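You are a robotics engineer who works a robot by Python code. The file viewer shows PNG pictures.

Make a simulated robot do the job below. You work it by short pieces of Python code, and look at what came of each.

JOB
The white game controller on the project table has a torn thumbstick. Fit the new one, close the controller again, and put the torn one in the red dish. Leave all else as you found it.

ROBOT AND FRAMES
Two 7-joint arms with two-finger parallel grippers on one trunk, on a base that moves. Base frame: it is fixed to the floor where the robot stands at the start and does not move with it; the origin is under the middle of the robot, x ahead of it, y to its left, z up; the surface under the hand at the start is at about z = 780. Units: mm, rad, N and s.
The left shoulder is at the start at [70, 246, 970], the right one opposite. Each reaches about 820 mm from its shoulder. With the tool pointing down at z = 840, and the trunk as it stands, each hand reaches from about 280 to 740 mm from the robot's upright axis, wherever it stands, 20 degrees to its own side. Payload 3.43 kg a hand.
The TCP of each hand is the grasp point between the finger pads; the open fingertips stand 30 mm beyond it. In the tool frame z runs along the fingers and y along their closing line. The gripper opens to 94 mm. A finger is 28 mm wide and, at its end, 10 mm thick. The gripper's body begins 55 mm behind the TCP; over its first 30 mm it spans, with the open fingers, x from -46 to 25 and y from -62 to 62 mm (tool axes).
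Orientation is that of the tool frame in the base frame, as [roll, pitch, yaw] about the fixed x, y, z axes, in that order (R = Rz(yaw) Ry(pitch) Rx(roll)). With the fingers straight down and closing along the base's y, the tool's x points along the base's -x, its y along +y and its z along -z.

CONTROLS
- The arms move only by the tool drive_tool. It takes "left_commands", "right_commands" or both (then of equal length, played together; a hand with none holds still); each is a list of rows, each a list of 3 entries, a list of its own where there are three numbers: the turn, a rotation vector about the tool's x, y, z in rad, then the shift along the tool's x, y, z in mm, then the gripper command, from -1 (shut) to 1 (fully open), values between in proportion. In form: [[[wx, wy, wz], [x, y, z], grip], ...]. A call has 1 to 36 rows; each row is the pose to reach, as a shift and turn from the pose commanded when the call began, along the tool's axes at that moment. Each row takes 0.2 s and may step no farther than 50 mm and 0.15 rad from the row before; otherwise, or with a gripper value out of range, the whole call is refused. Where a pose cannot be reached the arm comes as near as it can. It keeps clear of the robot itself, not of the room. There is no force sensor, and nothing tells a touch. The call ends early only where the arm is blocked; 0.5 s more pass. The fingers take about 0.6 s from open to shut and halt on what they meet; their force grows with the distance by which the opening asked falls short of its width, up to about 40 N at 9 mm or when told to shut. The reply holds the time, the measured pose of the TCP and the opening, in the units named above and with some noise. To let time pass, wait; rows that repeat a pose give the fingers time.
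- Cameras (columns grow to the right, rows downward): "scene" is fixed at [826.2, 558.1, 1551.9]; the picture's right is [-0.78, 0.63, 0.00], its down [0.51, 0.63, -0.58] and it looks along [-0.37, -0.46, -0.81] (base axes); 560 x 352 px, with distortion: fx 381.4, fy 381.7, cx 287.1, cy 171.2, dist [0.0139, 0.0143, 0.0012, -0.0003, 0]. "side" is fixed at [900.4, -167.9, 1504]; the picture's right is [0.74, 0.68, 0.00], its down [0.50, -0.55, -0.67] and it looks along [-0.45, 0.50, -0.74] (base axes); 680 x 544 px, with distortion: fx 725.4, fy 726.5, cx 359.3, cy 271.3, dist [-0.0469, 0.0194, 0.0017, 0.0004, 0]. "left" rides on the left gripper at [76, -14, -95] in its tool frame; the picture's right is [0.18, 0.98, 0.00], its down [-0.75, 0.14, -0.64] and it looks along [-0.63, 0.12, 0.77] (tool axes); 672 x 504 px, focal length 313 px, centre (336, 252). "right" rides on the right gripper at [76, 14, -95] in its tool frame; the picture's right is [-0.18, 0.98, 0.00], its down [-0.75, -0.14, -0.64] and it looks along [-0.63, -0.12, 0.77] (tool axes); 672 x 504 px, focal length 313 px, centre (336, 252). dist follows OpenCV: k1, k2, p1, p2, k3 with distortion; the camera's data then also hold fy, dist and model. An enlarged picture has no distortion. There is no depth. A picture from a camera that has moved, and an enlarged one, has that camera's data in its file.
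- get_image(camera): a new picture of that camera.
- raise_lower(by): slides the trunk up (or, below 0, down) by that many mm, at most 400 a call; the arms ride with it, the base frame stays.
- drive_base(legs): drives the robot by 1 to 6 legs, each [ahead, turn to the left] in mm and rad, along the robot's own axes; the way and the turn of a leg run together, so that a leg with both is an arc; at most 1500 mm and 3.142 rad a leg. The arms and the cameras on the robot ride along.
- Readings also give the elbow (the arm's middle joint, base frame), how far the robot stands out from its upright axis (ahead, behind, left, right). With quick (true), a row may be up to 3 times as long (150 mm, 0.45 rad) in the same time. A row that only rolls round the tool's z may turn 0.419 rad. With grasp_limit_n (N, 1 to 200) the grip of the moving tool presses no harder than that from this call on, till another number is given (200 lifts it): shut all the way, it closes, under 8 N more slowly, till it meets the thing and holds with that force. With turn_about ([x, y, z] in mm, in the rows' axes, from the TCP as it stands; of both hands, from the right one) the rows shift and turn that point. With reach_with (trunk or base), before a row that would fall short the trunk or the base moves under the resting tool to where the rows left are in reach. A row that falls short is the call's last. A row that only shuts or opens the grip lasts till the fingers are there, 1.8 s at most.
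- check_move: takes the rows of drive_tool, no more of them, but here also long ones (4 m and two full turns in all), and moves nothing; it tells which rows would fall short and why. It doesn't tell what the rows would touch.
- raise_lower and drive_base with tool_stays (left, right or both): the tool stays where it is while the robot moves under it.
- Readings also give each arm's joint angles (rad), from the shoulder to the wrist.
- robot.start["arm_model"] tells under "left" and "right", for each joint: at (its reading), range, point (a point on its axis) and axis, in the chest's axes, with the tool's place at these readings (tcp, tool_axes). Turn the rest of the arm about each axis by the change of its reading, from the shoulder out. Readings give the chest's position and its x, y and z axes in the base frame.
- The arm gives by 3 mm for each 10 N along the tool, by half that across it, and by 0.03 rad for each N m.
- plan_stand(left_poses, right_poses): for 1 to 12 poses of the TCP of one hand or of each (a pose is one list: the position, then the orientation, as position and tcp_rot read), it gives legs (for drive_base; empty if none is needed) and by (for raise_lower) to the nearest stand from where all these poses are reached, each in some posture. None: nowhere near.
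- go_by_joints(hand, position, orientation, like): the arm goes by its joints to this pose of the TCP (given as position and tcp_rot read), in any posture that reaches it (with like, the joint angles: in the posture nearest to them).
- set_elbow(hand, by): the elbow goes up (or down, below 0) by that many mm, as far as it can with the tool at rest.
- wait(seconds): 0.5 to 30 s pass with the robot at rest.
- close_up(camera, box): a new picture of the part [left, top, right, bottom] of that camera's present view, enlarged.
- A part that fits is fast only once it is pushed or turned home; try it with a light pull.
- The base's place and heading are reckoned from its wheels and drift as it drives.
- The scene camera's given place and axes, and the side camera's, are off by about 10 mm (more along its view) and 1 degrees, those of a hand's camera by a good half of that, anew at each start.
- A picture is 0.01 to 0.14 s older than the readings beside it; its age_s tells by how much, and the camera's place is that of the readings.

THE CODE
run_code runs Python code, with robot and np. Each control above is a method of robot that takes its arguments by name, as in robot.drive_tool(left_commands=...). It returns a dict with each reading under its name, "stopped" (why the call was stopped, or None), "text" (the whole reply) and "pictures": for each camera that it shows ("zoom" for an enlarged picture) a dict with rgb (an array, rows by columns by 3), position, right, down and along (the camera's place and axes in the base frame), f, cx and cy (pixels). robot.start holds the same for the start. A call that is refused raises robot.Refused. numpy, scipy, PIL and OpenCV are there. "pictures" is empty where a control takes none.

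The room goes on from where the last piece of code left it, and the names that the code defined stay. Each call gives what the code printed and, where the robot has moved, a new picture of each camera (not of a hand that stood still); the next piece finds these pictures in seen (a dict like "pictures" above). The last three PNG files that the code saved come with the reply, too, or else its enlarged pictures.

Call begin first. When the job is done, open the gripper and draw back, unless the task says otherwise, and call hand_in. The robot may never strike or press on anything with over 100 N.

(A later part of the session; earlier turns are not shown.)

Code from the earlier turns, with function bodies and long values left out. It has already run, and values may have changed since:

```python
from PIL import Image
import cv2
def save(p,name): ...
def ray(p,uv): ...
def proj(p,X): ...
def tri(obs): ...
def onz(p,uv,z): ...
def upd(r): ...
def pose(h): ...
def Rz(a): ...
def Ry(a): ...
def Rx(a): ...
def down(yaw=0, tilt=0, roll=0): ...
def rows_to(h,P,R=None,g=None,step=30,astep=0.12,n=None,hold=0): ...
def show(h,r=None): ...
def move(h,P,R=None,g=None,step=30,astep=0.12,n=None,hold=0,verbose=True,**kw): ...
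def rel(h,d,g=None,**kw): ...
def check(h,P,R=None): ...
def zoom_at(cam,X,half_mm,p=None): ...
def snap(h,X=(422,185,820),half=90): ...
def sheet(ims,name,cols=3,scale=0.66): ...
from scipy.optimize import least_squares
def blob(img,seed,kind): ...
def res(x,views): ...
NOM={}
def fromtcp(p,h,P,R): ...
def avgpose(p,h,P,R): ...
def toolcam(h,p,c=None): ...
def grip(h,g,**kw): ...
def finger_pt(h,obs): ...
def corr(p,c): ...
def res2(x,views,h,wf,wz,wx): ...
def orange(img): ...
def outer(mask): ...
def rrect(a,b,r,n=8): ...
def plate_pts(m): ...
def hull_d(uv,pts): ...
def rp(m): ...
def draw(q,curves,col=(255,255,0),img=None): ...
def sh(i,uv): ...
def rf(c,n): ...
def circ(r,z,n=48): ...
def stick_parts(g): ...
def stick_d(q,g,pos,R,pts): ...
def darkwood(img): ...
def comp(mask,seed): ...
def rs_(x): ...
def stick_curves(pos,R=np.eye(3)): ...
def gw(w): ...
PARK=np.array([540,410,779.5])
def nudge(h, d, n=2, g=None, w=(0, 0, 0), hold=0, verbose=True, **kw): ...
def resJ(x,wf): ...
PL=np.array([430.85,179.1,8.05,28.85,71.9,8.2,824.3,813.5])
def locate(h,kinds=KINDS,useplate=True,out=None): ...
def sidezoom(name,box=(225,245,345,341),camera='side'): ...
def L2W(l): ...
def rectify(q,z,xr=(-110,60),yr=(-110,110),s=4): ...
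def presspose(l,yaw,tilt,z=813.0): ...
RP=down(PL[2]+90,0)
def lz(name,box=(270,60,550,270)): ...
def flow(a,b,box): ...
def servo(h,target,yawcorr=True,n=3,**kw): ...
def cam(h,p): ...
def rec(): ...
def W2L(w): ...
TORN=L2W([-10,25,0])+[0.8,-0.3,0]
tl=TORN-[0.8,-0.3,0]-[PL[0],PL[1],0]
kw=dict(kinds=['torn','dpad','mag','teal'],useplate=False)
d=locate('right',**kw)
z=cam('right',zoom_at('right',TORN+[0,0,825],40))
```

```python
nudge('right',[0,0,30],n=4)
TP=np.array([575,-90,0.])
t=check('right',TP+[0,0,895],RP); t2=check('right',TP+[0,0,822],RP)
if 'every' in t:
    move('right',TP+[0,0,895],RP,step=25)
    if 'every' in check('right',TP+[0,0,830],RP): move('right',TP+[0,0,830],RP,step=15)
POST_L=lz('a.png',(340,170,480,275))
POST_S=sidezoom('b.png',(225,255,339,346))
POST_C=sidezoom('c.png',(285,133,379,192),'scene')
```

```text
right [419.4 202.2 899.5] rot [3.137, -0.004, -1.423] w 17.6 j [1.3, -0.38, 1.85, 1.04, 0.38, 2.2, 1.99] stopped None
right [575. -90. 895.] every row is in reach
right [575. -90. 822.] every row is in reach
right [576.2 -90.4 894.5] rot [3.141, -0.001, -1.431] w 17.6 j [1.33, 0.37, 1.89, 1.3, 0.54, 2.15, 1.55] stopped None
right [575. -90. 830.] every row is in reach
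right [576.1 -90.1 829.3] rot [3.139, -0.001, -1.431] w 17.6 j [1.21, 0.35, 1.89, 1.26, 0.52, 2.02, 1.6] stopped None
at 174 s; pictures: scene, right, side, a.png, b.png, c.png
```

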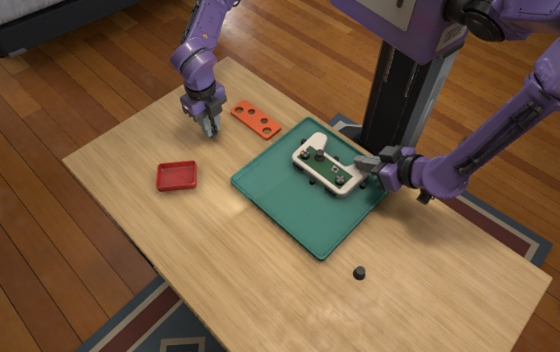

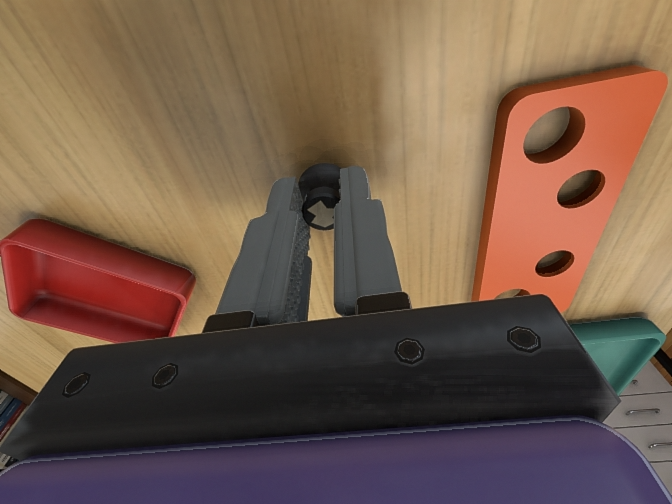

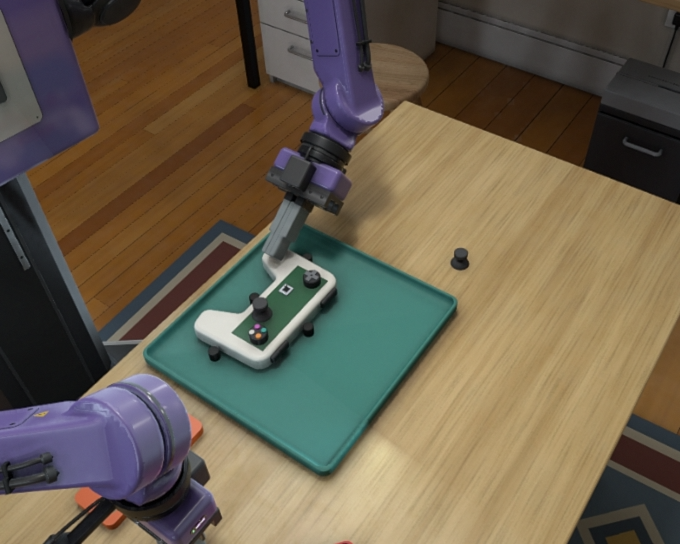

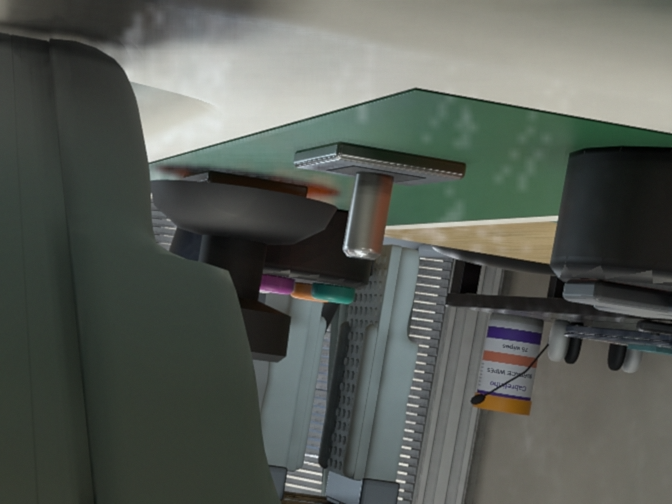

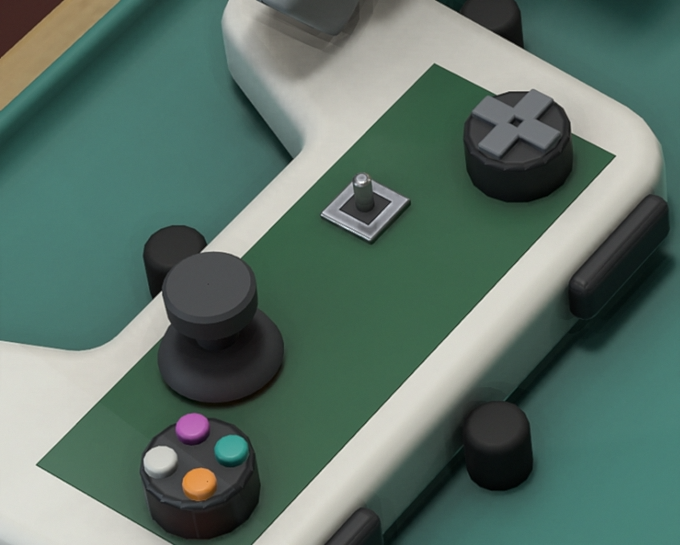

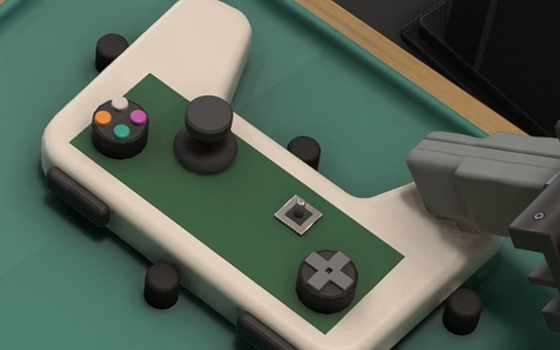

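```python
nudge('right',[0,0,-7.8],n=5,hold=1)
grip('right',gw(24)); grip('right',gw(45))
PTORN=pose('right')
save(robot.close_up(camera='right',box=[220,120,420,270])['pictures']['zoom'],'a.png')
nudge('right',[0,0,70],n=4)
nudge('left',[0,0,6],n=4); nudge('left',[0,25,50],n=4)
if 'every' in check('left',[530,410,890],down(0,0)):
    move('left',[440,370,930],down(-45,25))
    move('left',[535,410,880],down(0,0),g=gw(45))
q=cam('left',zoom_at('left',PARK+[0,0,12],30)); save(q,'b.png'); NQ1=q
```

```text
right [575.1 -90.1 821.4] rot [3.141, -0.001, -1.431] w 17.6 j [1.19, 0.35, 1.89, 1.26, 0.52, 2.0, 1.61] stopped None
right [575.2 -88.6 822.3] rot [3.141, -0.001, -1.431] w 25.8 j [1.19, 0.35, 1.89, 1.26, 0.52, 2.0, 1.61] stopped None
right [575.4 -89.  822.1] rot [-3.141, -0.001, -1.431] w 45.1 j [1.19, 0.35, 1.89, 1.26, 0.52, 2.0, 1.61] stopped None
right [574.6 -90.9 891.8] rot [-3.141, -0.001, -1.431] w 45.1 j [1.33, 0.38, 1.88, 1.31, 0.56, 2.13, 1.57] stopped None
left [367.6 248.3 842.2] rot [-3.135, 0.954, 1.725] w 0.2 j [2.53, 0.71, -0.29, 2.15, 0.95, -0.89, -2.46] stopped None
left [365.9 273.2 890.6] rot [-3.135, 0.953, 1.728] w 0.2 j [2.73, 0.62, -0.43, 2.18, 0.94, -1.05, -2.31] stopped None
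left [530 410 890] every row is in reach
left [441.3 368.3 931.4] rot [3.134, 0.436, 2.343] w 0.2 j [2.76, 0.14, -0.5, 2.1, 1.04, -0.8, -1.76] stopped None
left [534.2 409.8 879.2] rot [-3.134, -0.004, -3.14] w 45.5 j [2.19, -0.12, -0.61, 1.5, 1.01, -1.12, -0.46] stopped None
at 185 s; pictures: scene, right, left, side, a.png, b.png
```

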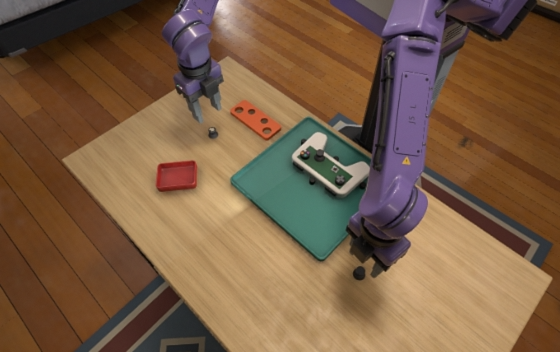

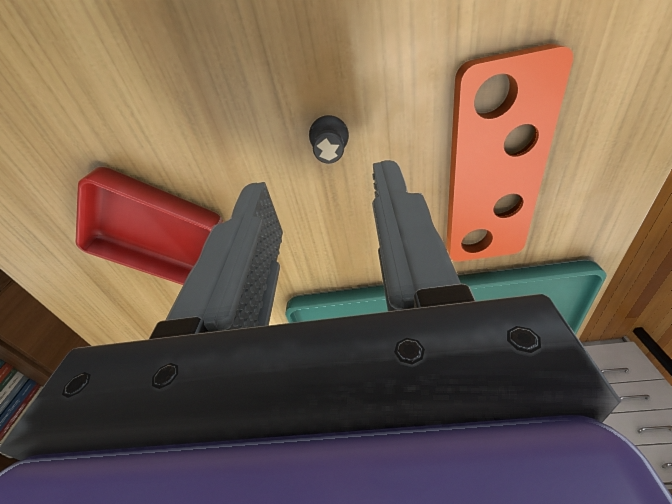

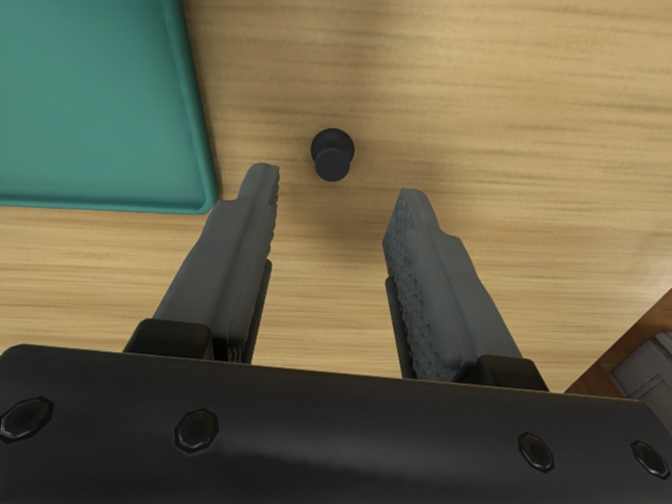

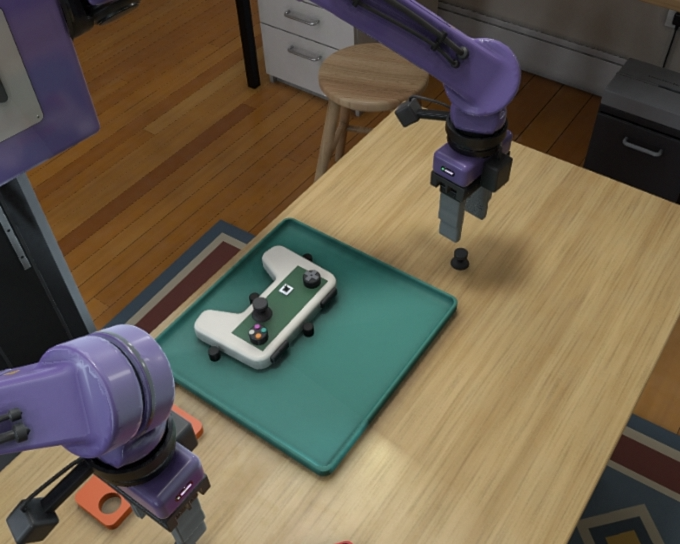

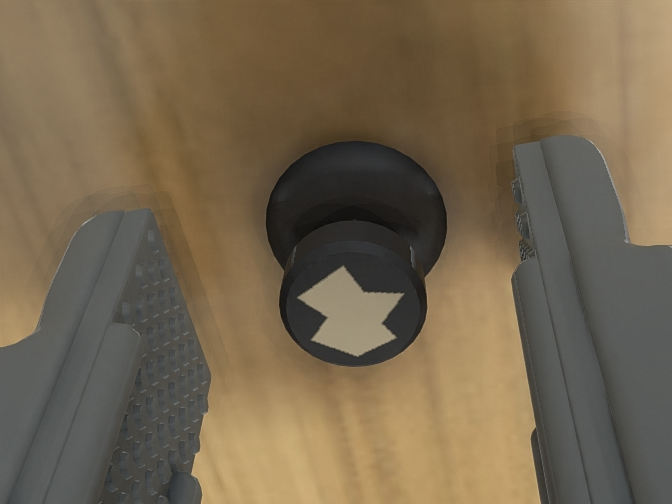

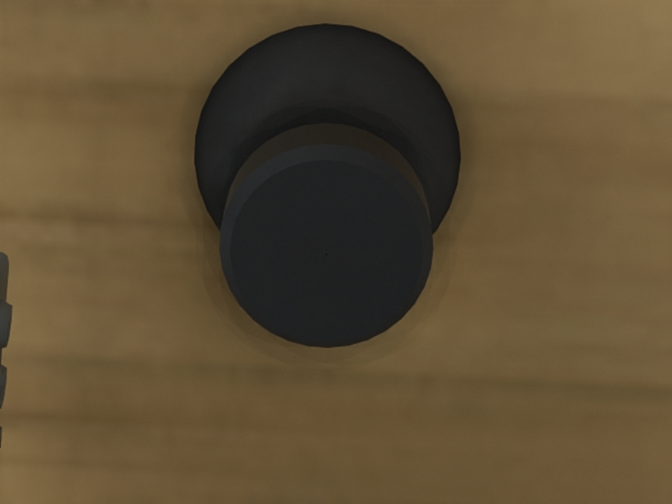

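```python
G=np.array([22.5,9.45,6.8,13.0,2.3,9.9,4.9])
def fit_stick(h,guess,zfix=781.0,out=None,half=30,wz=1.0):
    q=cam(h,zoom_at(h,np.array(guess)+[0,0,11],half))
    seed=proj(q,np.array(guess)+[0,0,8]); m=darkwood(q['rgb'])
    c=outer(comp(m,seed))[::5]
    s=least_squares(lambda x:np.r_[stick_d(q,G,x,np.eye(3),c),(x[2]-zfix)*wz],guess,loss='cauchy',f_scale=0.3)
    print('stick',s.x,'med',np.median(abs(s.fun)),'rel TCP',s.x-pose(h)[0])
    if out: Image.fromarray(draw(q,stick_curves(s.x))).save(out)
    return s.x
X=fit_stick('left',[540,410,781.])
move('left',[X[0],X[1],840],down(0,0),step=12,hold=1)
X=fit_stick('left',X,out='a.png')
move('left',[X[0],X[1],823],down(0,0),step=6,hold=1)
X=fit_stick('left',X,out='b.png')
```

```text
stick [537.75 408.75 778.49] med 0.03238376545574191 rel TCP [   3.55   -1.05 -100.71]
left [539.5 409.4 840.1] rot [-3.141, 0.002, -3.14] w 45.5 j [2.1, -0.12, -0.61, 1.47, 1.05, -1.05, -0.5] stopped None
stick [538.66 409.39 779.19] med 0.033212770064731084 rel TCP [ -0.84  -0.01 -60.91]
left [538.2 409.5 824.3] rot [-3.141, 0.002, -3.14] w 45.5 j [2.06, -0.1, -0.59, 1.46, 1.05, -1.01, -0.52] stopped None
stick [539.16 409.09 779.98] med 0.038790778483152696 rel TCP [  0.96  -0.41 -44.32]
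at 187 s; pictures: scene, left, side, a.png, b.png
```

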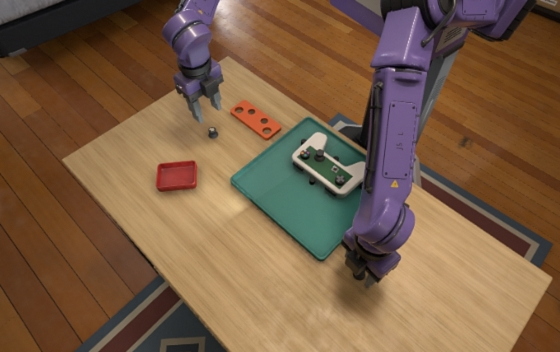

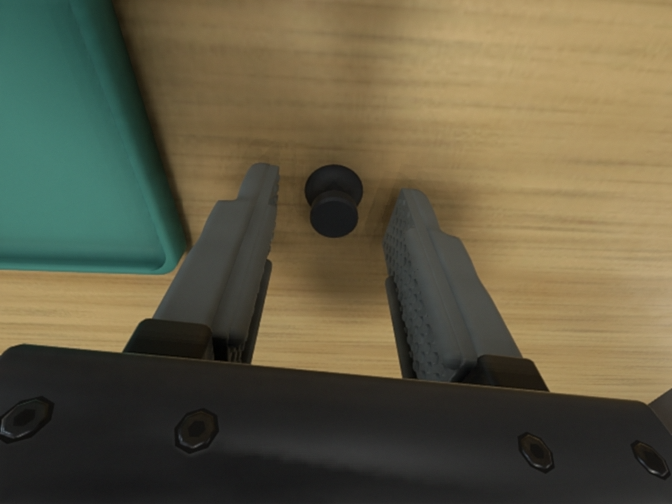

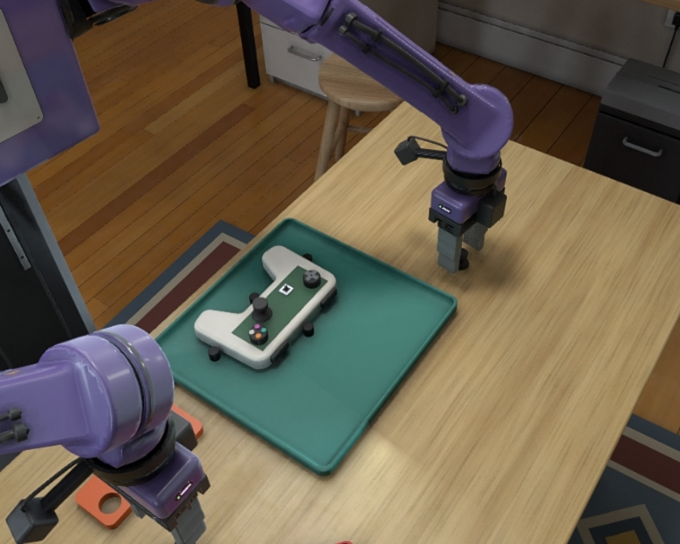

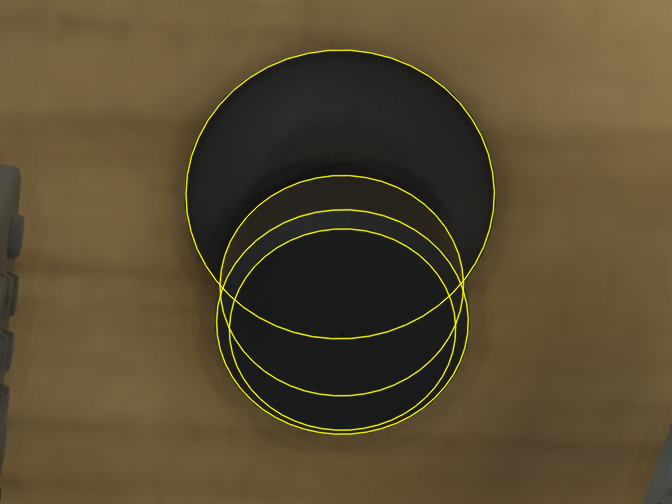

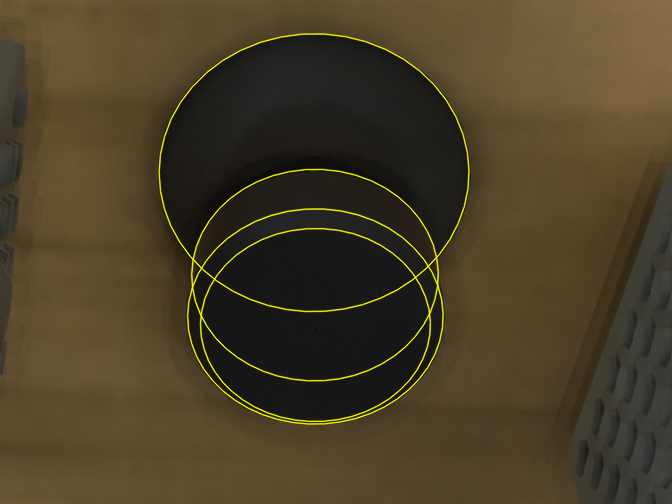

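```python
nudge('left',[0.9,-0.4,-2.5],n=2,hold=1)
grip('left',gw(30))
X=fit_stick('left',X)
P,R=pose('left'); print(R.T@(X-P))
grip('left',gw(22))
grip('left',-1,grasp_limit_n=35)
P,R=pose('left'); RGR=R
q=cam('left',zoom_at('left',X+[0,0,11],30)); Image.fromarray(draw(q,stick_curves(X))).save('a.png')
nudge('left',[0,0,30],n=4)
HZ=robot.close_up(camera='left',box=[280,150,392,234])['pictures']['zoom']; save(HZ,'b.png')
```

```text
left [537.7 410.3 821.1] rot [-3.141, 0.002, -3.14] w 45.5 j [2.06, -0.1, -0.59, 1.46, 1.05, -1.0, -0.52] stopped None
left [538.9 409.1 820.8] rot [3.138, -0.004, -3.14] w 30.2 j [2.05, -0.1, -0.59, 1.45, 1.04, -1.01, -0.51] stopped None
stick [538.61 408.88 779.25] med 0.0392701468523405 rel TCP [ -0.29  -0.22 -41.55]
[ 0.13 -0.37 41.55]
left [538.9 409.2 820.6] rot [3.138, -0.004, -3.14] w 21.9 j [2.05, -0.1, -0.59, 1.45, 1.04, -1.01, -0.51] stopped None
left [538.6 408.6 821.2] rot [3.138, -0.004, -3.14] w 17.5 j [2.06, -0.1, -0.59, 1.45, 1.04, -1.01, -0.51] stopped None
left [538.  409.4 852.7] rot [3.138, -0.006, -3.14] w 17.5 j [2.12, -0.12, -0.6, 1.48, 1.02, -1.06, -0.48] stopped None
at 192 s; pictures: scene, left, side, a.png, b.png
```

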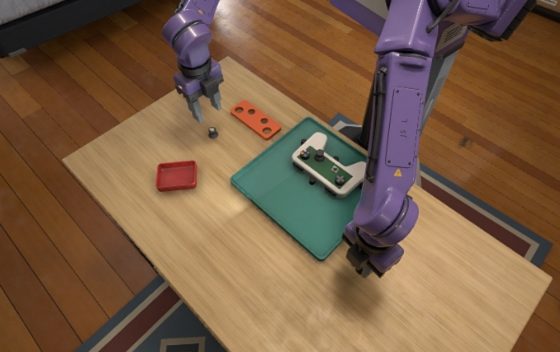

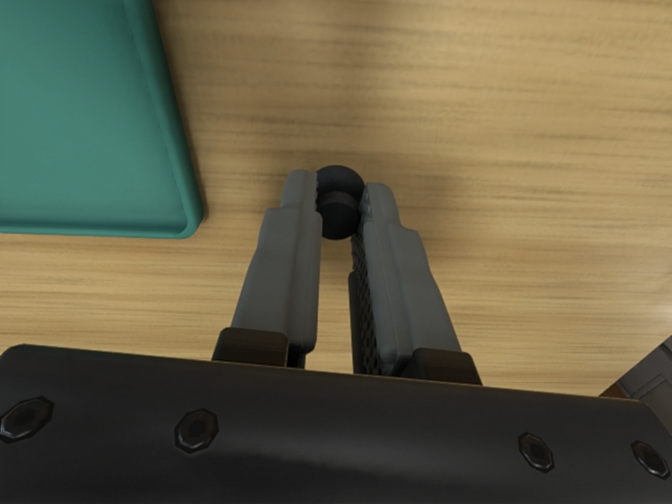

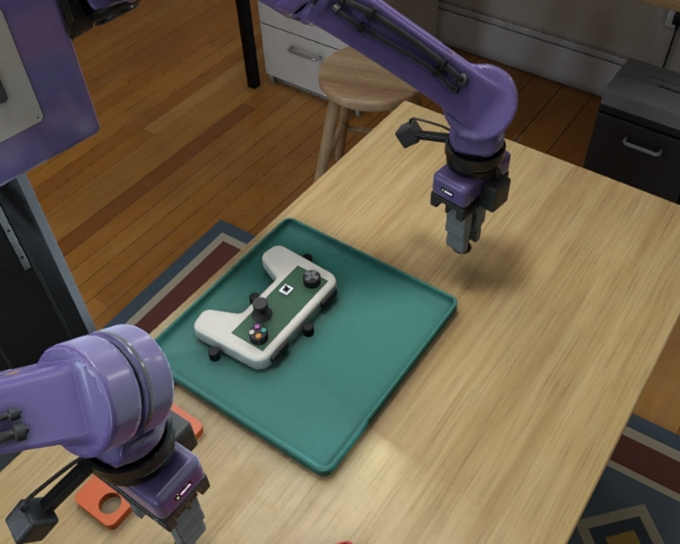

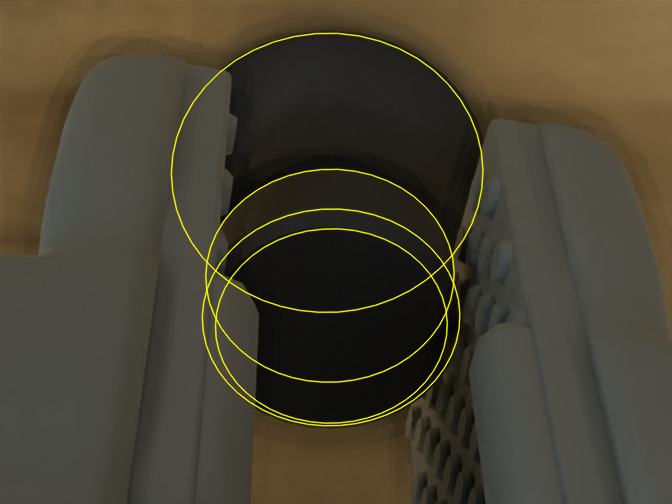

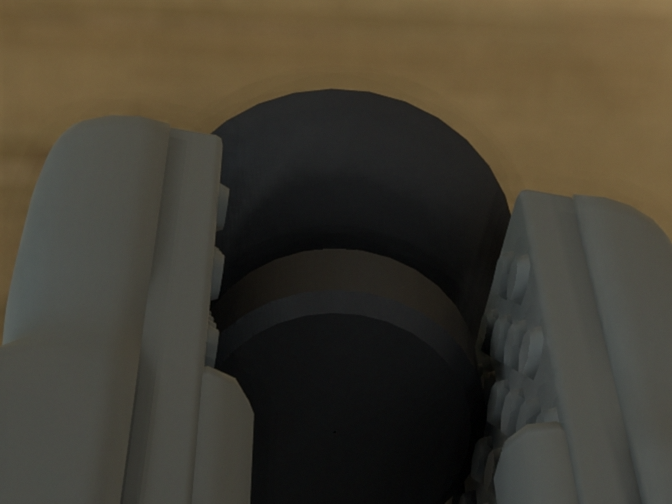

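```python
SPH=np.array([0.1,-0.1,41.6])
RI=down(PL[2]-90,0)
POST=L2W([-10,25,0])+[0.8,-0.3,0]
nudge('left',[0,0,40],n=2)
if 'every' in check('left',POST+[0,0,895],RI):
    move('left',POST+[0,0,895],RI,step=25)
check('left',POST+[0,0,855],RI)
def obs_pose(az,dist=235,zc=838,tilt=48):
    # az: heading of the view (deg)
    R=down(az+9,tilt); C=POST+[-dist*np.cos(np.radians(az)),-dist*np.sin(np.radians(az)),zc]
    return C-R@NOM['right'][0],R
for az in [45,55,65,125,135]:
    P,R=obs_pose(az); print(az,(R@NOM['right'][1])[:,2]); check('right',P,R)
```

```text
left [539.8 408.7 890.8] rot [3.138, -0.006, -3.138] w 17.5 j [2.21, -0.13, -0.61, 1.49, 0.99, -1.14, -0.43] stopped None
left [418. 202. 895.] every row is in reach
left [415.7 202.8 895.7] rot [3.134, 0.0, 1.708] w 17.5 j [2.74, -0.2, 0.06, 2.15, 0.47, -0.68, -1.38] stopped None
left [418. 202. 855.] every row is in reach
45 [ 0.68  0.73 -0.04]
right [335. 126. 831.] every row is in reach
55 [ 0.54  0.84 -0.04]
right [350. 113. 831.] every row is in reach
65 [ 0.38  0.92 -0.04]
right [366. 103. 831.] every row is in reach
125 [-0.61  0.79 -0.04]
right [479. 107. 831.] every row is in reach
135 [-0.73  0.68 -0.04]
right [494. 119. 831.] every row is in reach
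at 196 s; pictures: scene, left, side
```

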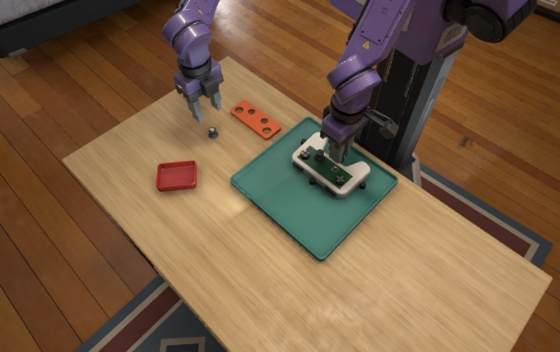

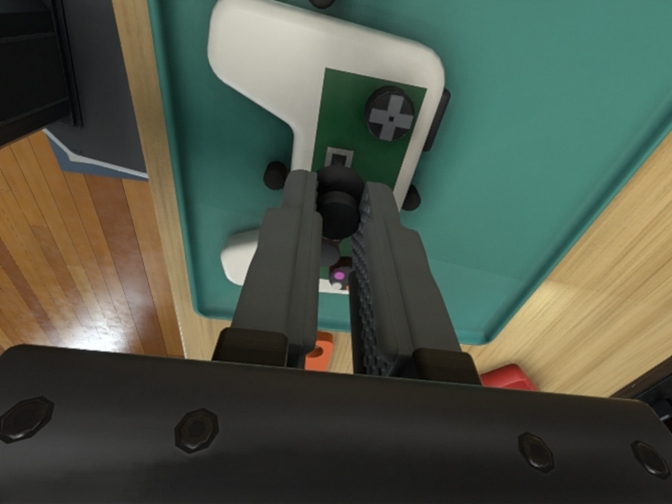

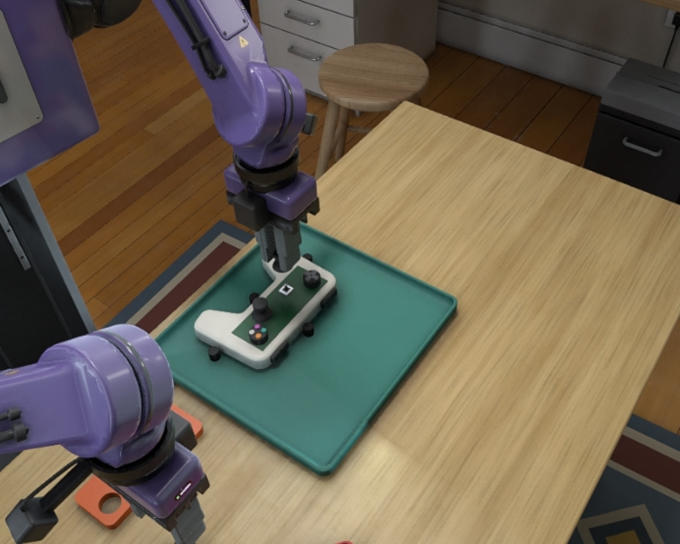

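```python
P,R=obs_pose(45,270,868,45); print(P)
if 'every' in check('right',P+[0,-10,60],R):
    move('right',P+[0,-10,60],R,g=1)
    if 'every' in check('right',P,R): move('right',P,R,step=15)
move('left',POST+[0,0,874],RI,step=8,hold=1)
def rz(name,half=22,z=825):
    q=cam('right',zoom_at('right',POST+[0,0,z],half)); save(q,name); return q
qr=rz('a.png')
qs=sidezoom('b.png',(230,245,344,336))
ql=lz('c.png',(240,60,464,228))
```

```text
[310.3  101.11 854.71]
right [310.  91. 915.] every row is in reach
right [307.3  90.  915. ] rot [3.137, 0.787, -2.201] w 93.8 j [0.42, 0.21, 2.05, 2.4, -0.38, 1.96, 2.92] stopped None
right [310. 101. 855.] every row is in reach
right [311.  100.9 853.6] rot [3.136, 0.787, -2.201] w 93.8 j [0.12, 0.17, 2.1, 2.31, -0.46, 1.72, 2.8] stopped None
left [418.  201.6 872.4] rot [3.138, 0.001, 1.708] w 17.5 j [2.66, -0.2, 0.06, 2.14, 0.46, -0.61, -1.4] stopped None
at 202 s; pictures: scene, right, left, side, a.png, b.png, c.png
```

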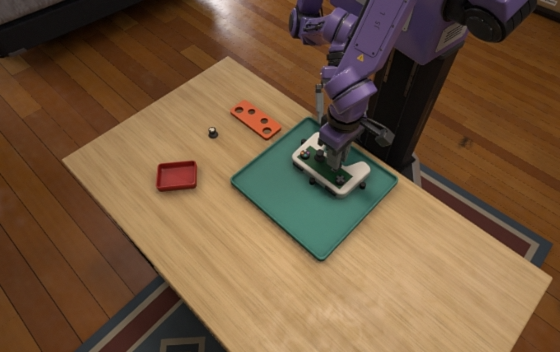

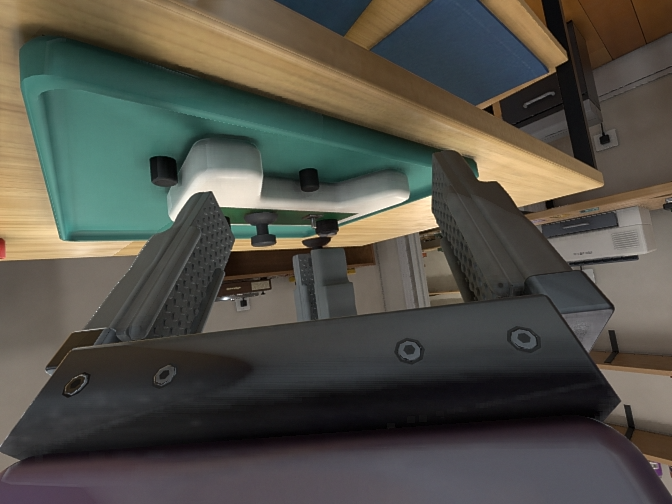

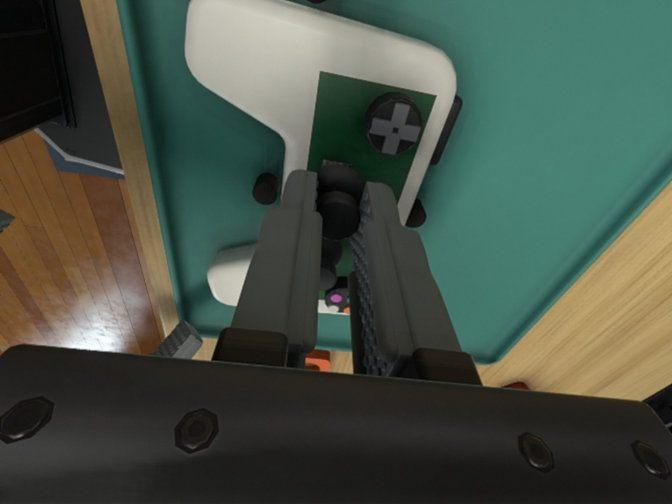

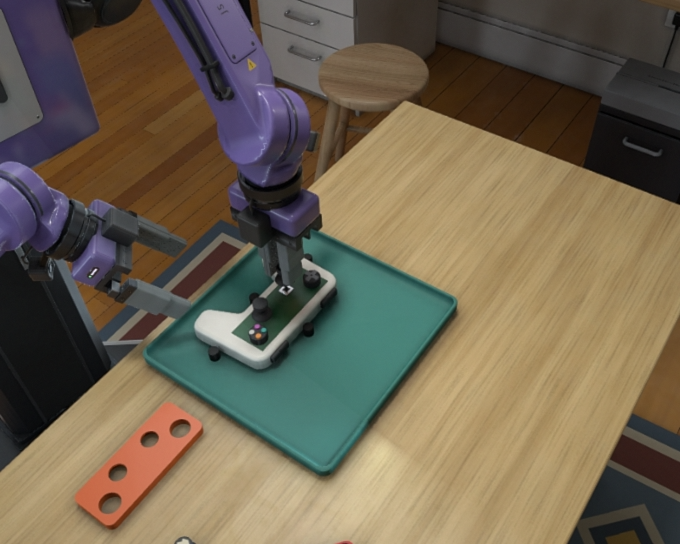

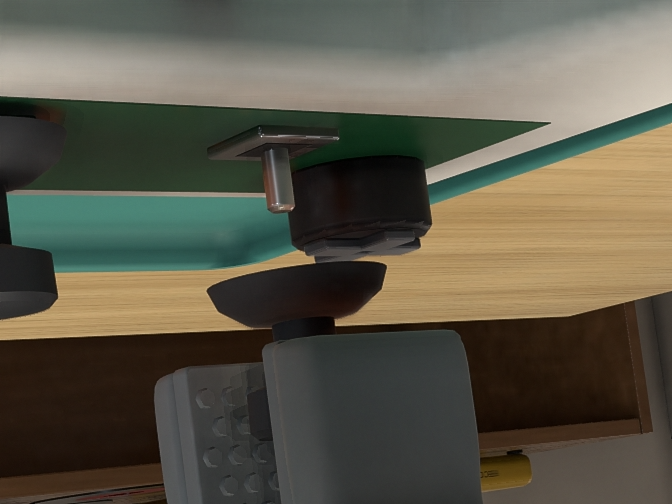

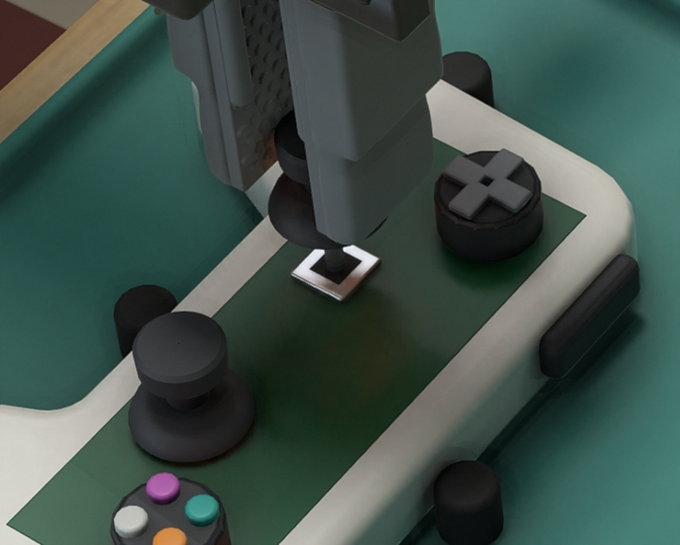

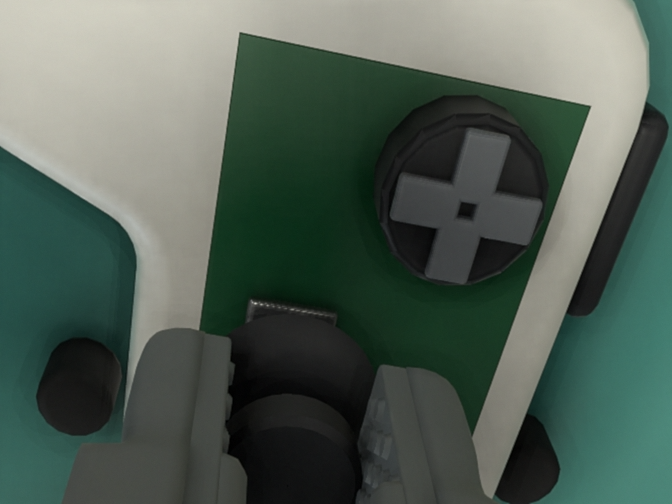

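```python
def lat(q,uv,X=None):
    # signed horizontal offset (mm, + to the left of the line of sight) of a ray at the post's distance
    if X is None: X=POST
    o,d=ray(q,uv); v=(X-o)[:2]; D=np.linalg.norm(v); v/=D; n=np.array([-v[1],v[0]])
    return (d[:2]@n)/(d[:2]@v)*D, n, o[2]+d[2]/(d[:2]@v)*D
print('right: post tip',lat(qr,(281,206)),'base',lat(qr,(275,150)))
print('right: skirt',lat(qr,(206.5,289)),lat(qr,(387,265)))
print('side: post',lat(qs,(335,257)),'module corners',lat(qs,(290,273))[0],lat(qs,(382,260))[0],'skirt',lat(qs,(268,205))[0])
a=onz(ql,(248,300),814.3); b=onz(ql,(336.5,313.5),814.3); print(a,b,np.linalg.norm(a-b))
P,R=pose('left'); print('stick',P+R@SPH,'module centre',(a+b)/2-Rz(PL[2])[:,1]*np.linalg.norm(a-b)/2)
print(W2L(onz(ql,(240,33),813.2)),W2L(onz(ql,(590,106),813.2)))
```

```text
right: post tip (np.float64(0.5208498467612148), array([-0.7 ,  0.71]), np.float64(821.7340277085585)) base (np.float64(0.6711815833144543), array([-0.7 ,  0.71]), np.float64(813.5652058371561))
right: skirt (np.float64(-11.434115389015862), array([-0.7 ,  0.71]), np.float64(832.2995887189909)) (np.float64(14.474143378226765), array([-0.7 ,  0.71]), np.float64(832.0392027937045))
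side: post (np.float64(-0.2881399607797246), array([-0.61, -0.79]), np.float64(814.7840909634575)) module corners 9.607679137346285 -10.054465864468009 skirt 11.942927002775136
[410.31 207.63 814.3 ] [424.01 209.9  814.3 ] 13.886119557670717
stick [418.04 201.66 830.8 ] module centre [418.13 201.89 814.3 ]
[-23.15  66.34 813.2 ] [ 25.37  66.51 813.2 ]
at 202 s; pictures: none, as the robot has not moved
```

```python
nudge('left',[0.15,-1.05,-7.3],n=5,hold=2)
def big(q,box,name,s=3):
    x0,y0,x1,y1=box
    im=cv2.resize(np.asarray(q['rgb'])[y0:y1,x0:x1].astype(np.uint8),None,fx=s,fy=s,interpolation=cv2.INTER_CUBIC)
    im=np.clip((im/255.)**0.6*255,0,255).astype(np.uint8)
    Image.fromarray(im).save(name)
    return lambda u,v:((u+0.5)/s-0.5+x0,(v+0.5)/s-0.5+y0)
qr=rz('x.png'); qs=sidezoom('x.png',(230,245,344,336)); ql=lz('x.png',(280,110,392,194))
fr=big(qr,(170,110,410,290),'a.png'); fs=big(qs,(240,150,420,310),'b.png',4); save(ql,'c.png')
```

```text
left [419.3 201.2 865.3] rot [3.136, 0.001, 1.708] w 17.5 j [2.64, -0.2, 0.06, 2.13, 0.45, -0.59, -1.4] stopped None
at 203 s; pictures: scene, left, side, a.png, b.png, c.png
```

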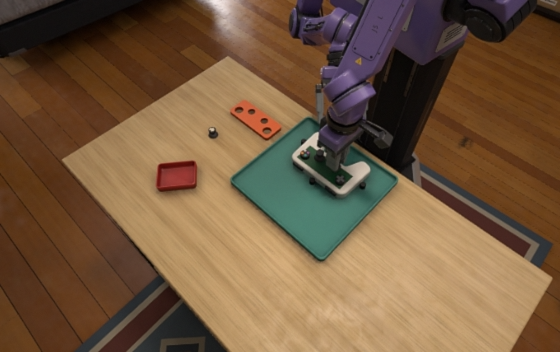

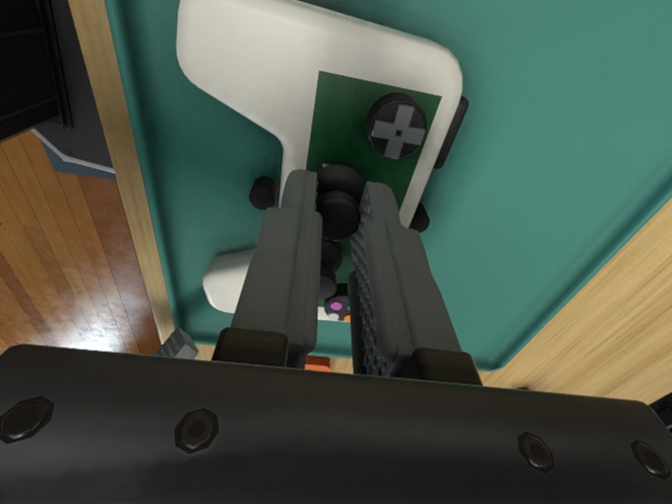

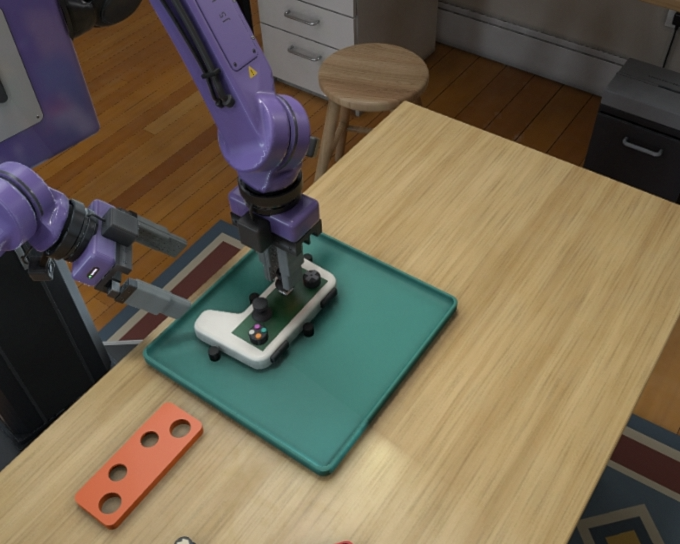

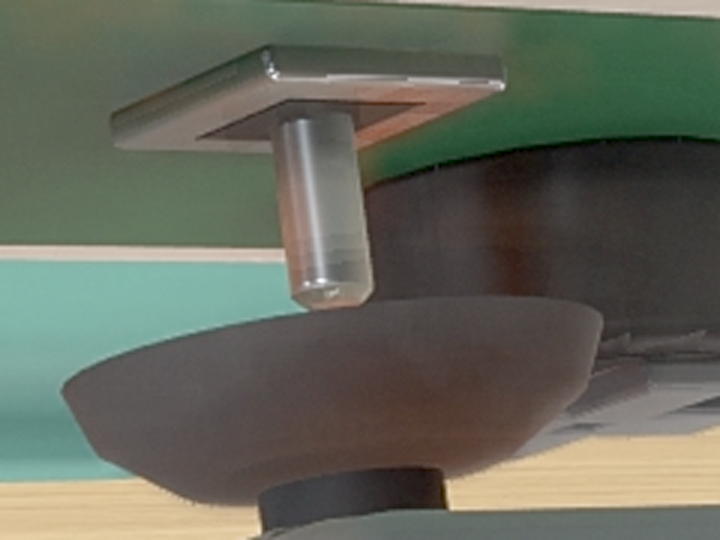

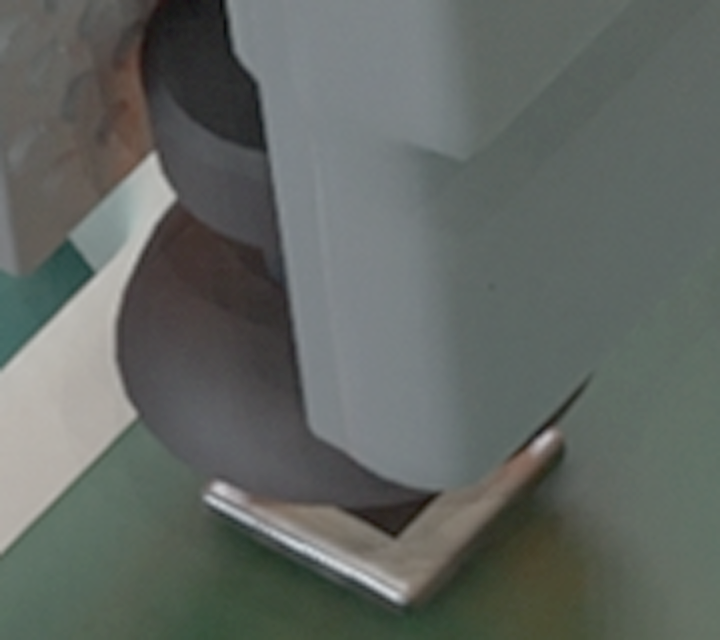

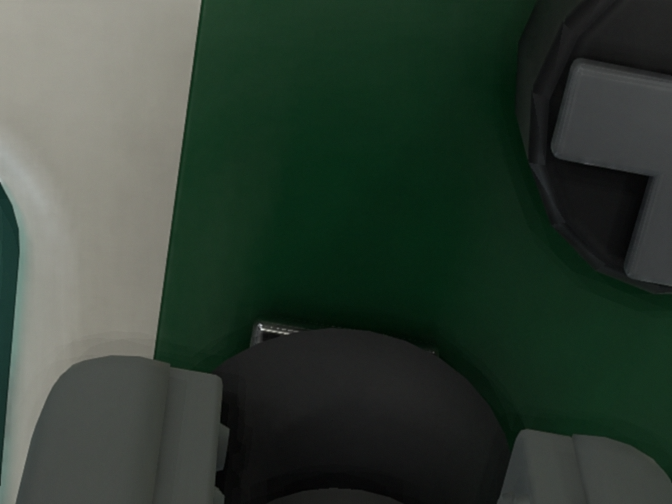

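```python
pr=(lat(qr,fr(290,285))[0]+lat(qr,fr(373,275))[0])/2
sr=(lat(qr,fr(62,390))[0]+lat(qr,fr(603,315))[0])/2
print('right post',pr,'skirt',sr,'d',sr-pr,'z',lat(qr,fr(332,352))[2],lat(qr,fr(331,293))[2],lat(qr,fr(313,118))[2], 'dia',lat(qr,fr(603,315))[0]-lat(qr,fr(62,390))[0])
ps=(lat(qs,fs(201,495))[0]+lat(qs,fs(566,445))[0])/2
ss_=lat(qs,fs(116,355))[0]-13
print('side post',ps,'skirt',ss_,'d',ss_-ps)
n1=lat(qr,fr(290,285))[1]; n2=lat(qs,fs(201,495))[1]
print('offset',np.linalg.solve(np.array([n1,n2]),[sr-pr,ss_-ps]))
a=onz(ql,(253,318),814.0); b=onz(ql,(441,347),814.0); P,R=pose('left')
print('left view',W2L(P+R@SPH)-W2L((a+b)/2-Rz(PL[2])[:,1]*np.linalg.norm(a-b)/2),np.linalg.norm(a-b))
```

```text
right post 0.5987297953385883 skirt 0.2543448339791281 d -0.3443849613594602 z 824.8350372159903 822.0079662420142 813.5033345572941 dia 25.949194569924465
side post -0.10014948996476392 skirt -0.0919828464618977 d 0.008166643502866222
offset [ 0.27 -0.22]
left view [ 0.11 -1.56  9.7 ] 14.129944745155761
at 203 s; pictures: none, as the robot has not moved
```

```python
nudge('left',[-0.22,0.3,-1.5],n=2,hold=1)
qr=rz('x.png'); fr=big(qr,(170,110,410,290),'a.png')
nudge('left',[0,0,-3.5],n=6,hold=1)
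qr=rz('x.png'); fr=big(qr,(170,110,410,290),'b.png')
qs=sidezoom('x.png',(230,245,344,336)); fs=big(qs,(240,150,420,310),'c.png',4)
```

```text
left [418.4 200.9 864.2] rot [3.136, 0.001, 1.708] w 17.5 j [2.64, -0.2, 0.06, 2.13, 0.45, -0.58, -1.4] stopped None
left [418.3 200.9 861.3] rot [3.136, 0.001, 1.708] w 17.5 j [2.63, -0.2, 0.06, 2.13, 0.45, -0.57, -1.4] stopped None
at 206 s; pictures: scene, left, side, b.png, x.png, c.png
```

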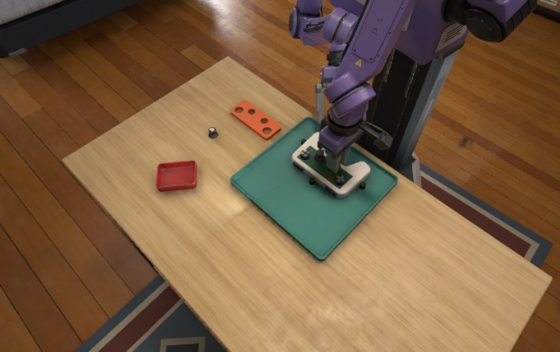

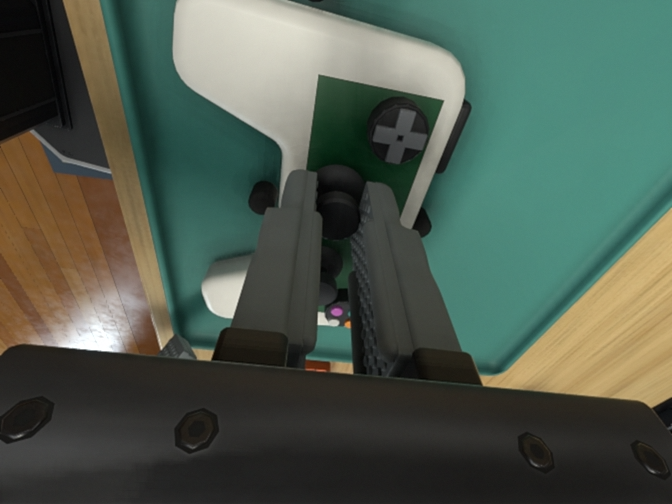

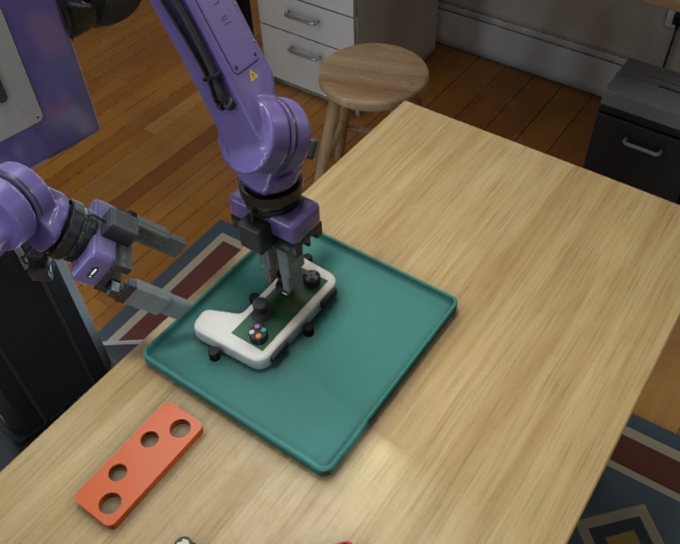

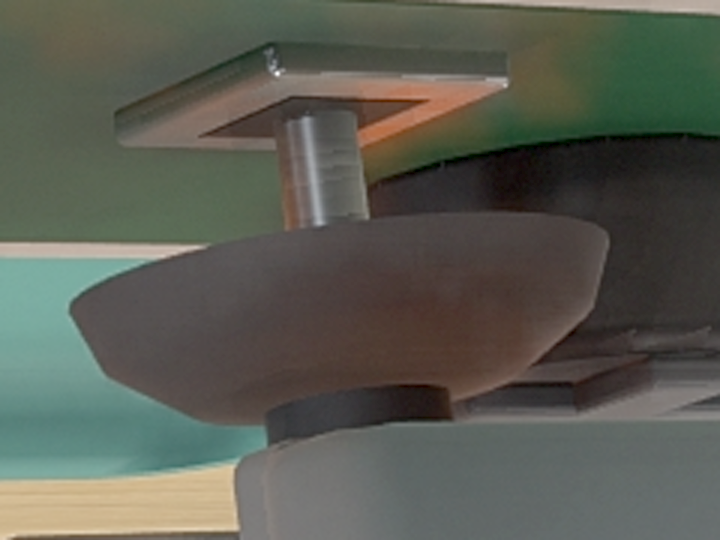

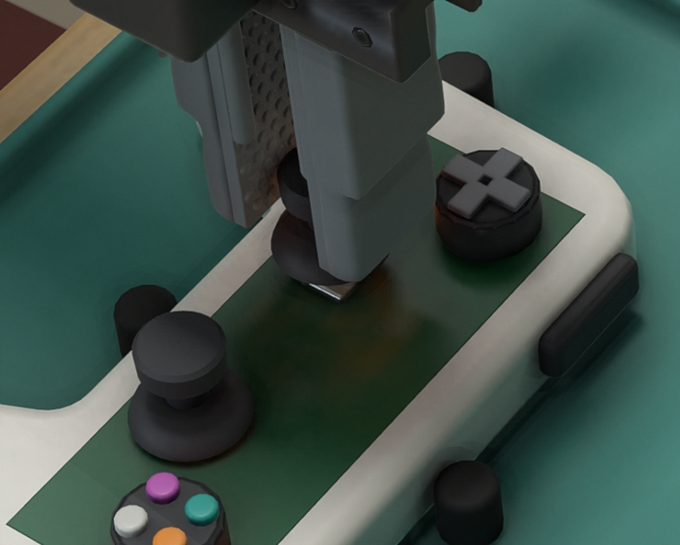

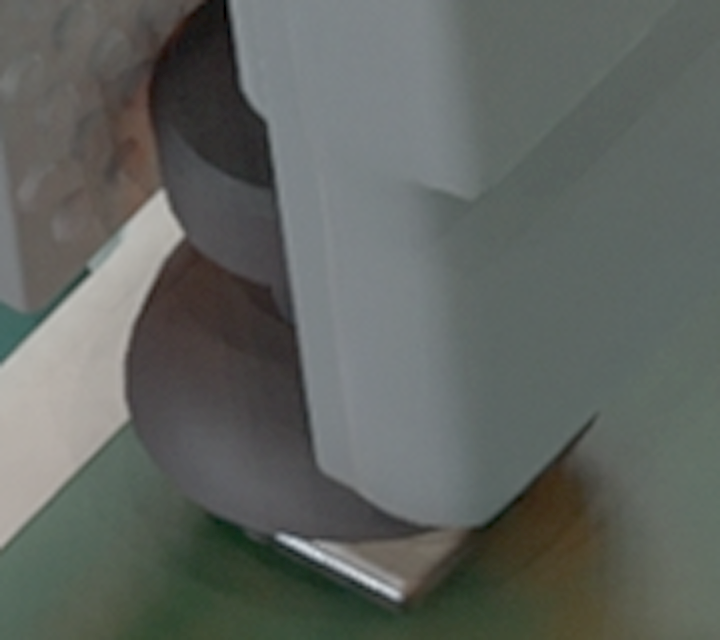

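```python
q_prev=qr
for dz in [-2.5,-2.5]:
    nudge('left',[0,0,dz],n=5,hold=1)
    qr=rz('x.png'); print('skirt',flow(q_prev,qr,(190,205,260,260)),'module',flow(q_prev,qr,(250,115,345,145)))
fr=big(qr,(170,110,410,290),'b.png')
```

```text
left [418.7 201.8 860.7] rot [3.136, -0.001, 1.708] w 17.5 j [2.62, -0.2, 0.06, 2.13, 0.45, -0.57, -1.41] stopped None
skirt (array([ -3.03, -14.28]), 0.95) module (array([-0.07,  0.19]), 0.95)
left [417.7 202.1 859.2] rot [3.133, 0.001, 1.71] w 17.5 j [2.62, -0.2, 0.06, 2.13, 0.44, -0.56, -1.41] stopped None
skirt (array([ -4.84, -10.16]), 0.9) module (array([-1.05, 11.64]), 0.92)
at 208 s; pictures: scene, left, side, x.png, b.png
```

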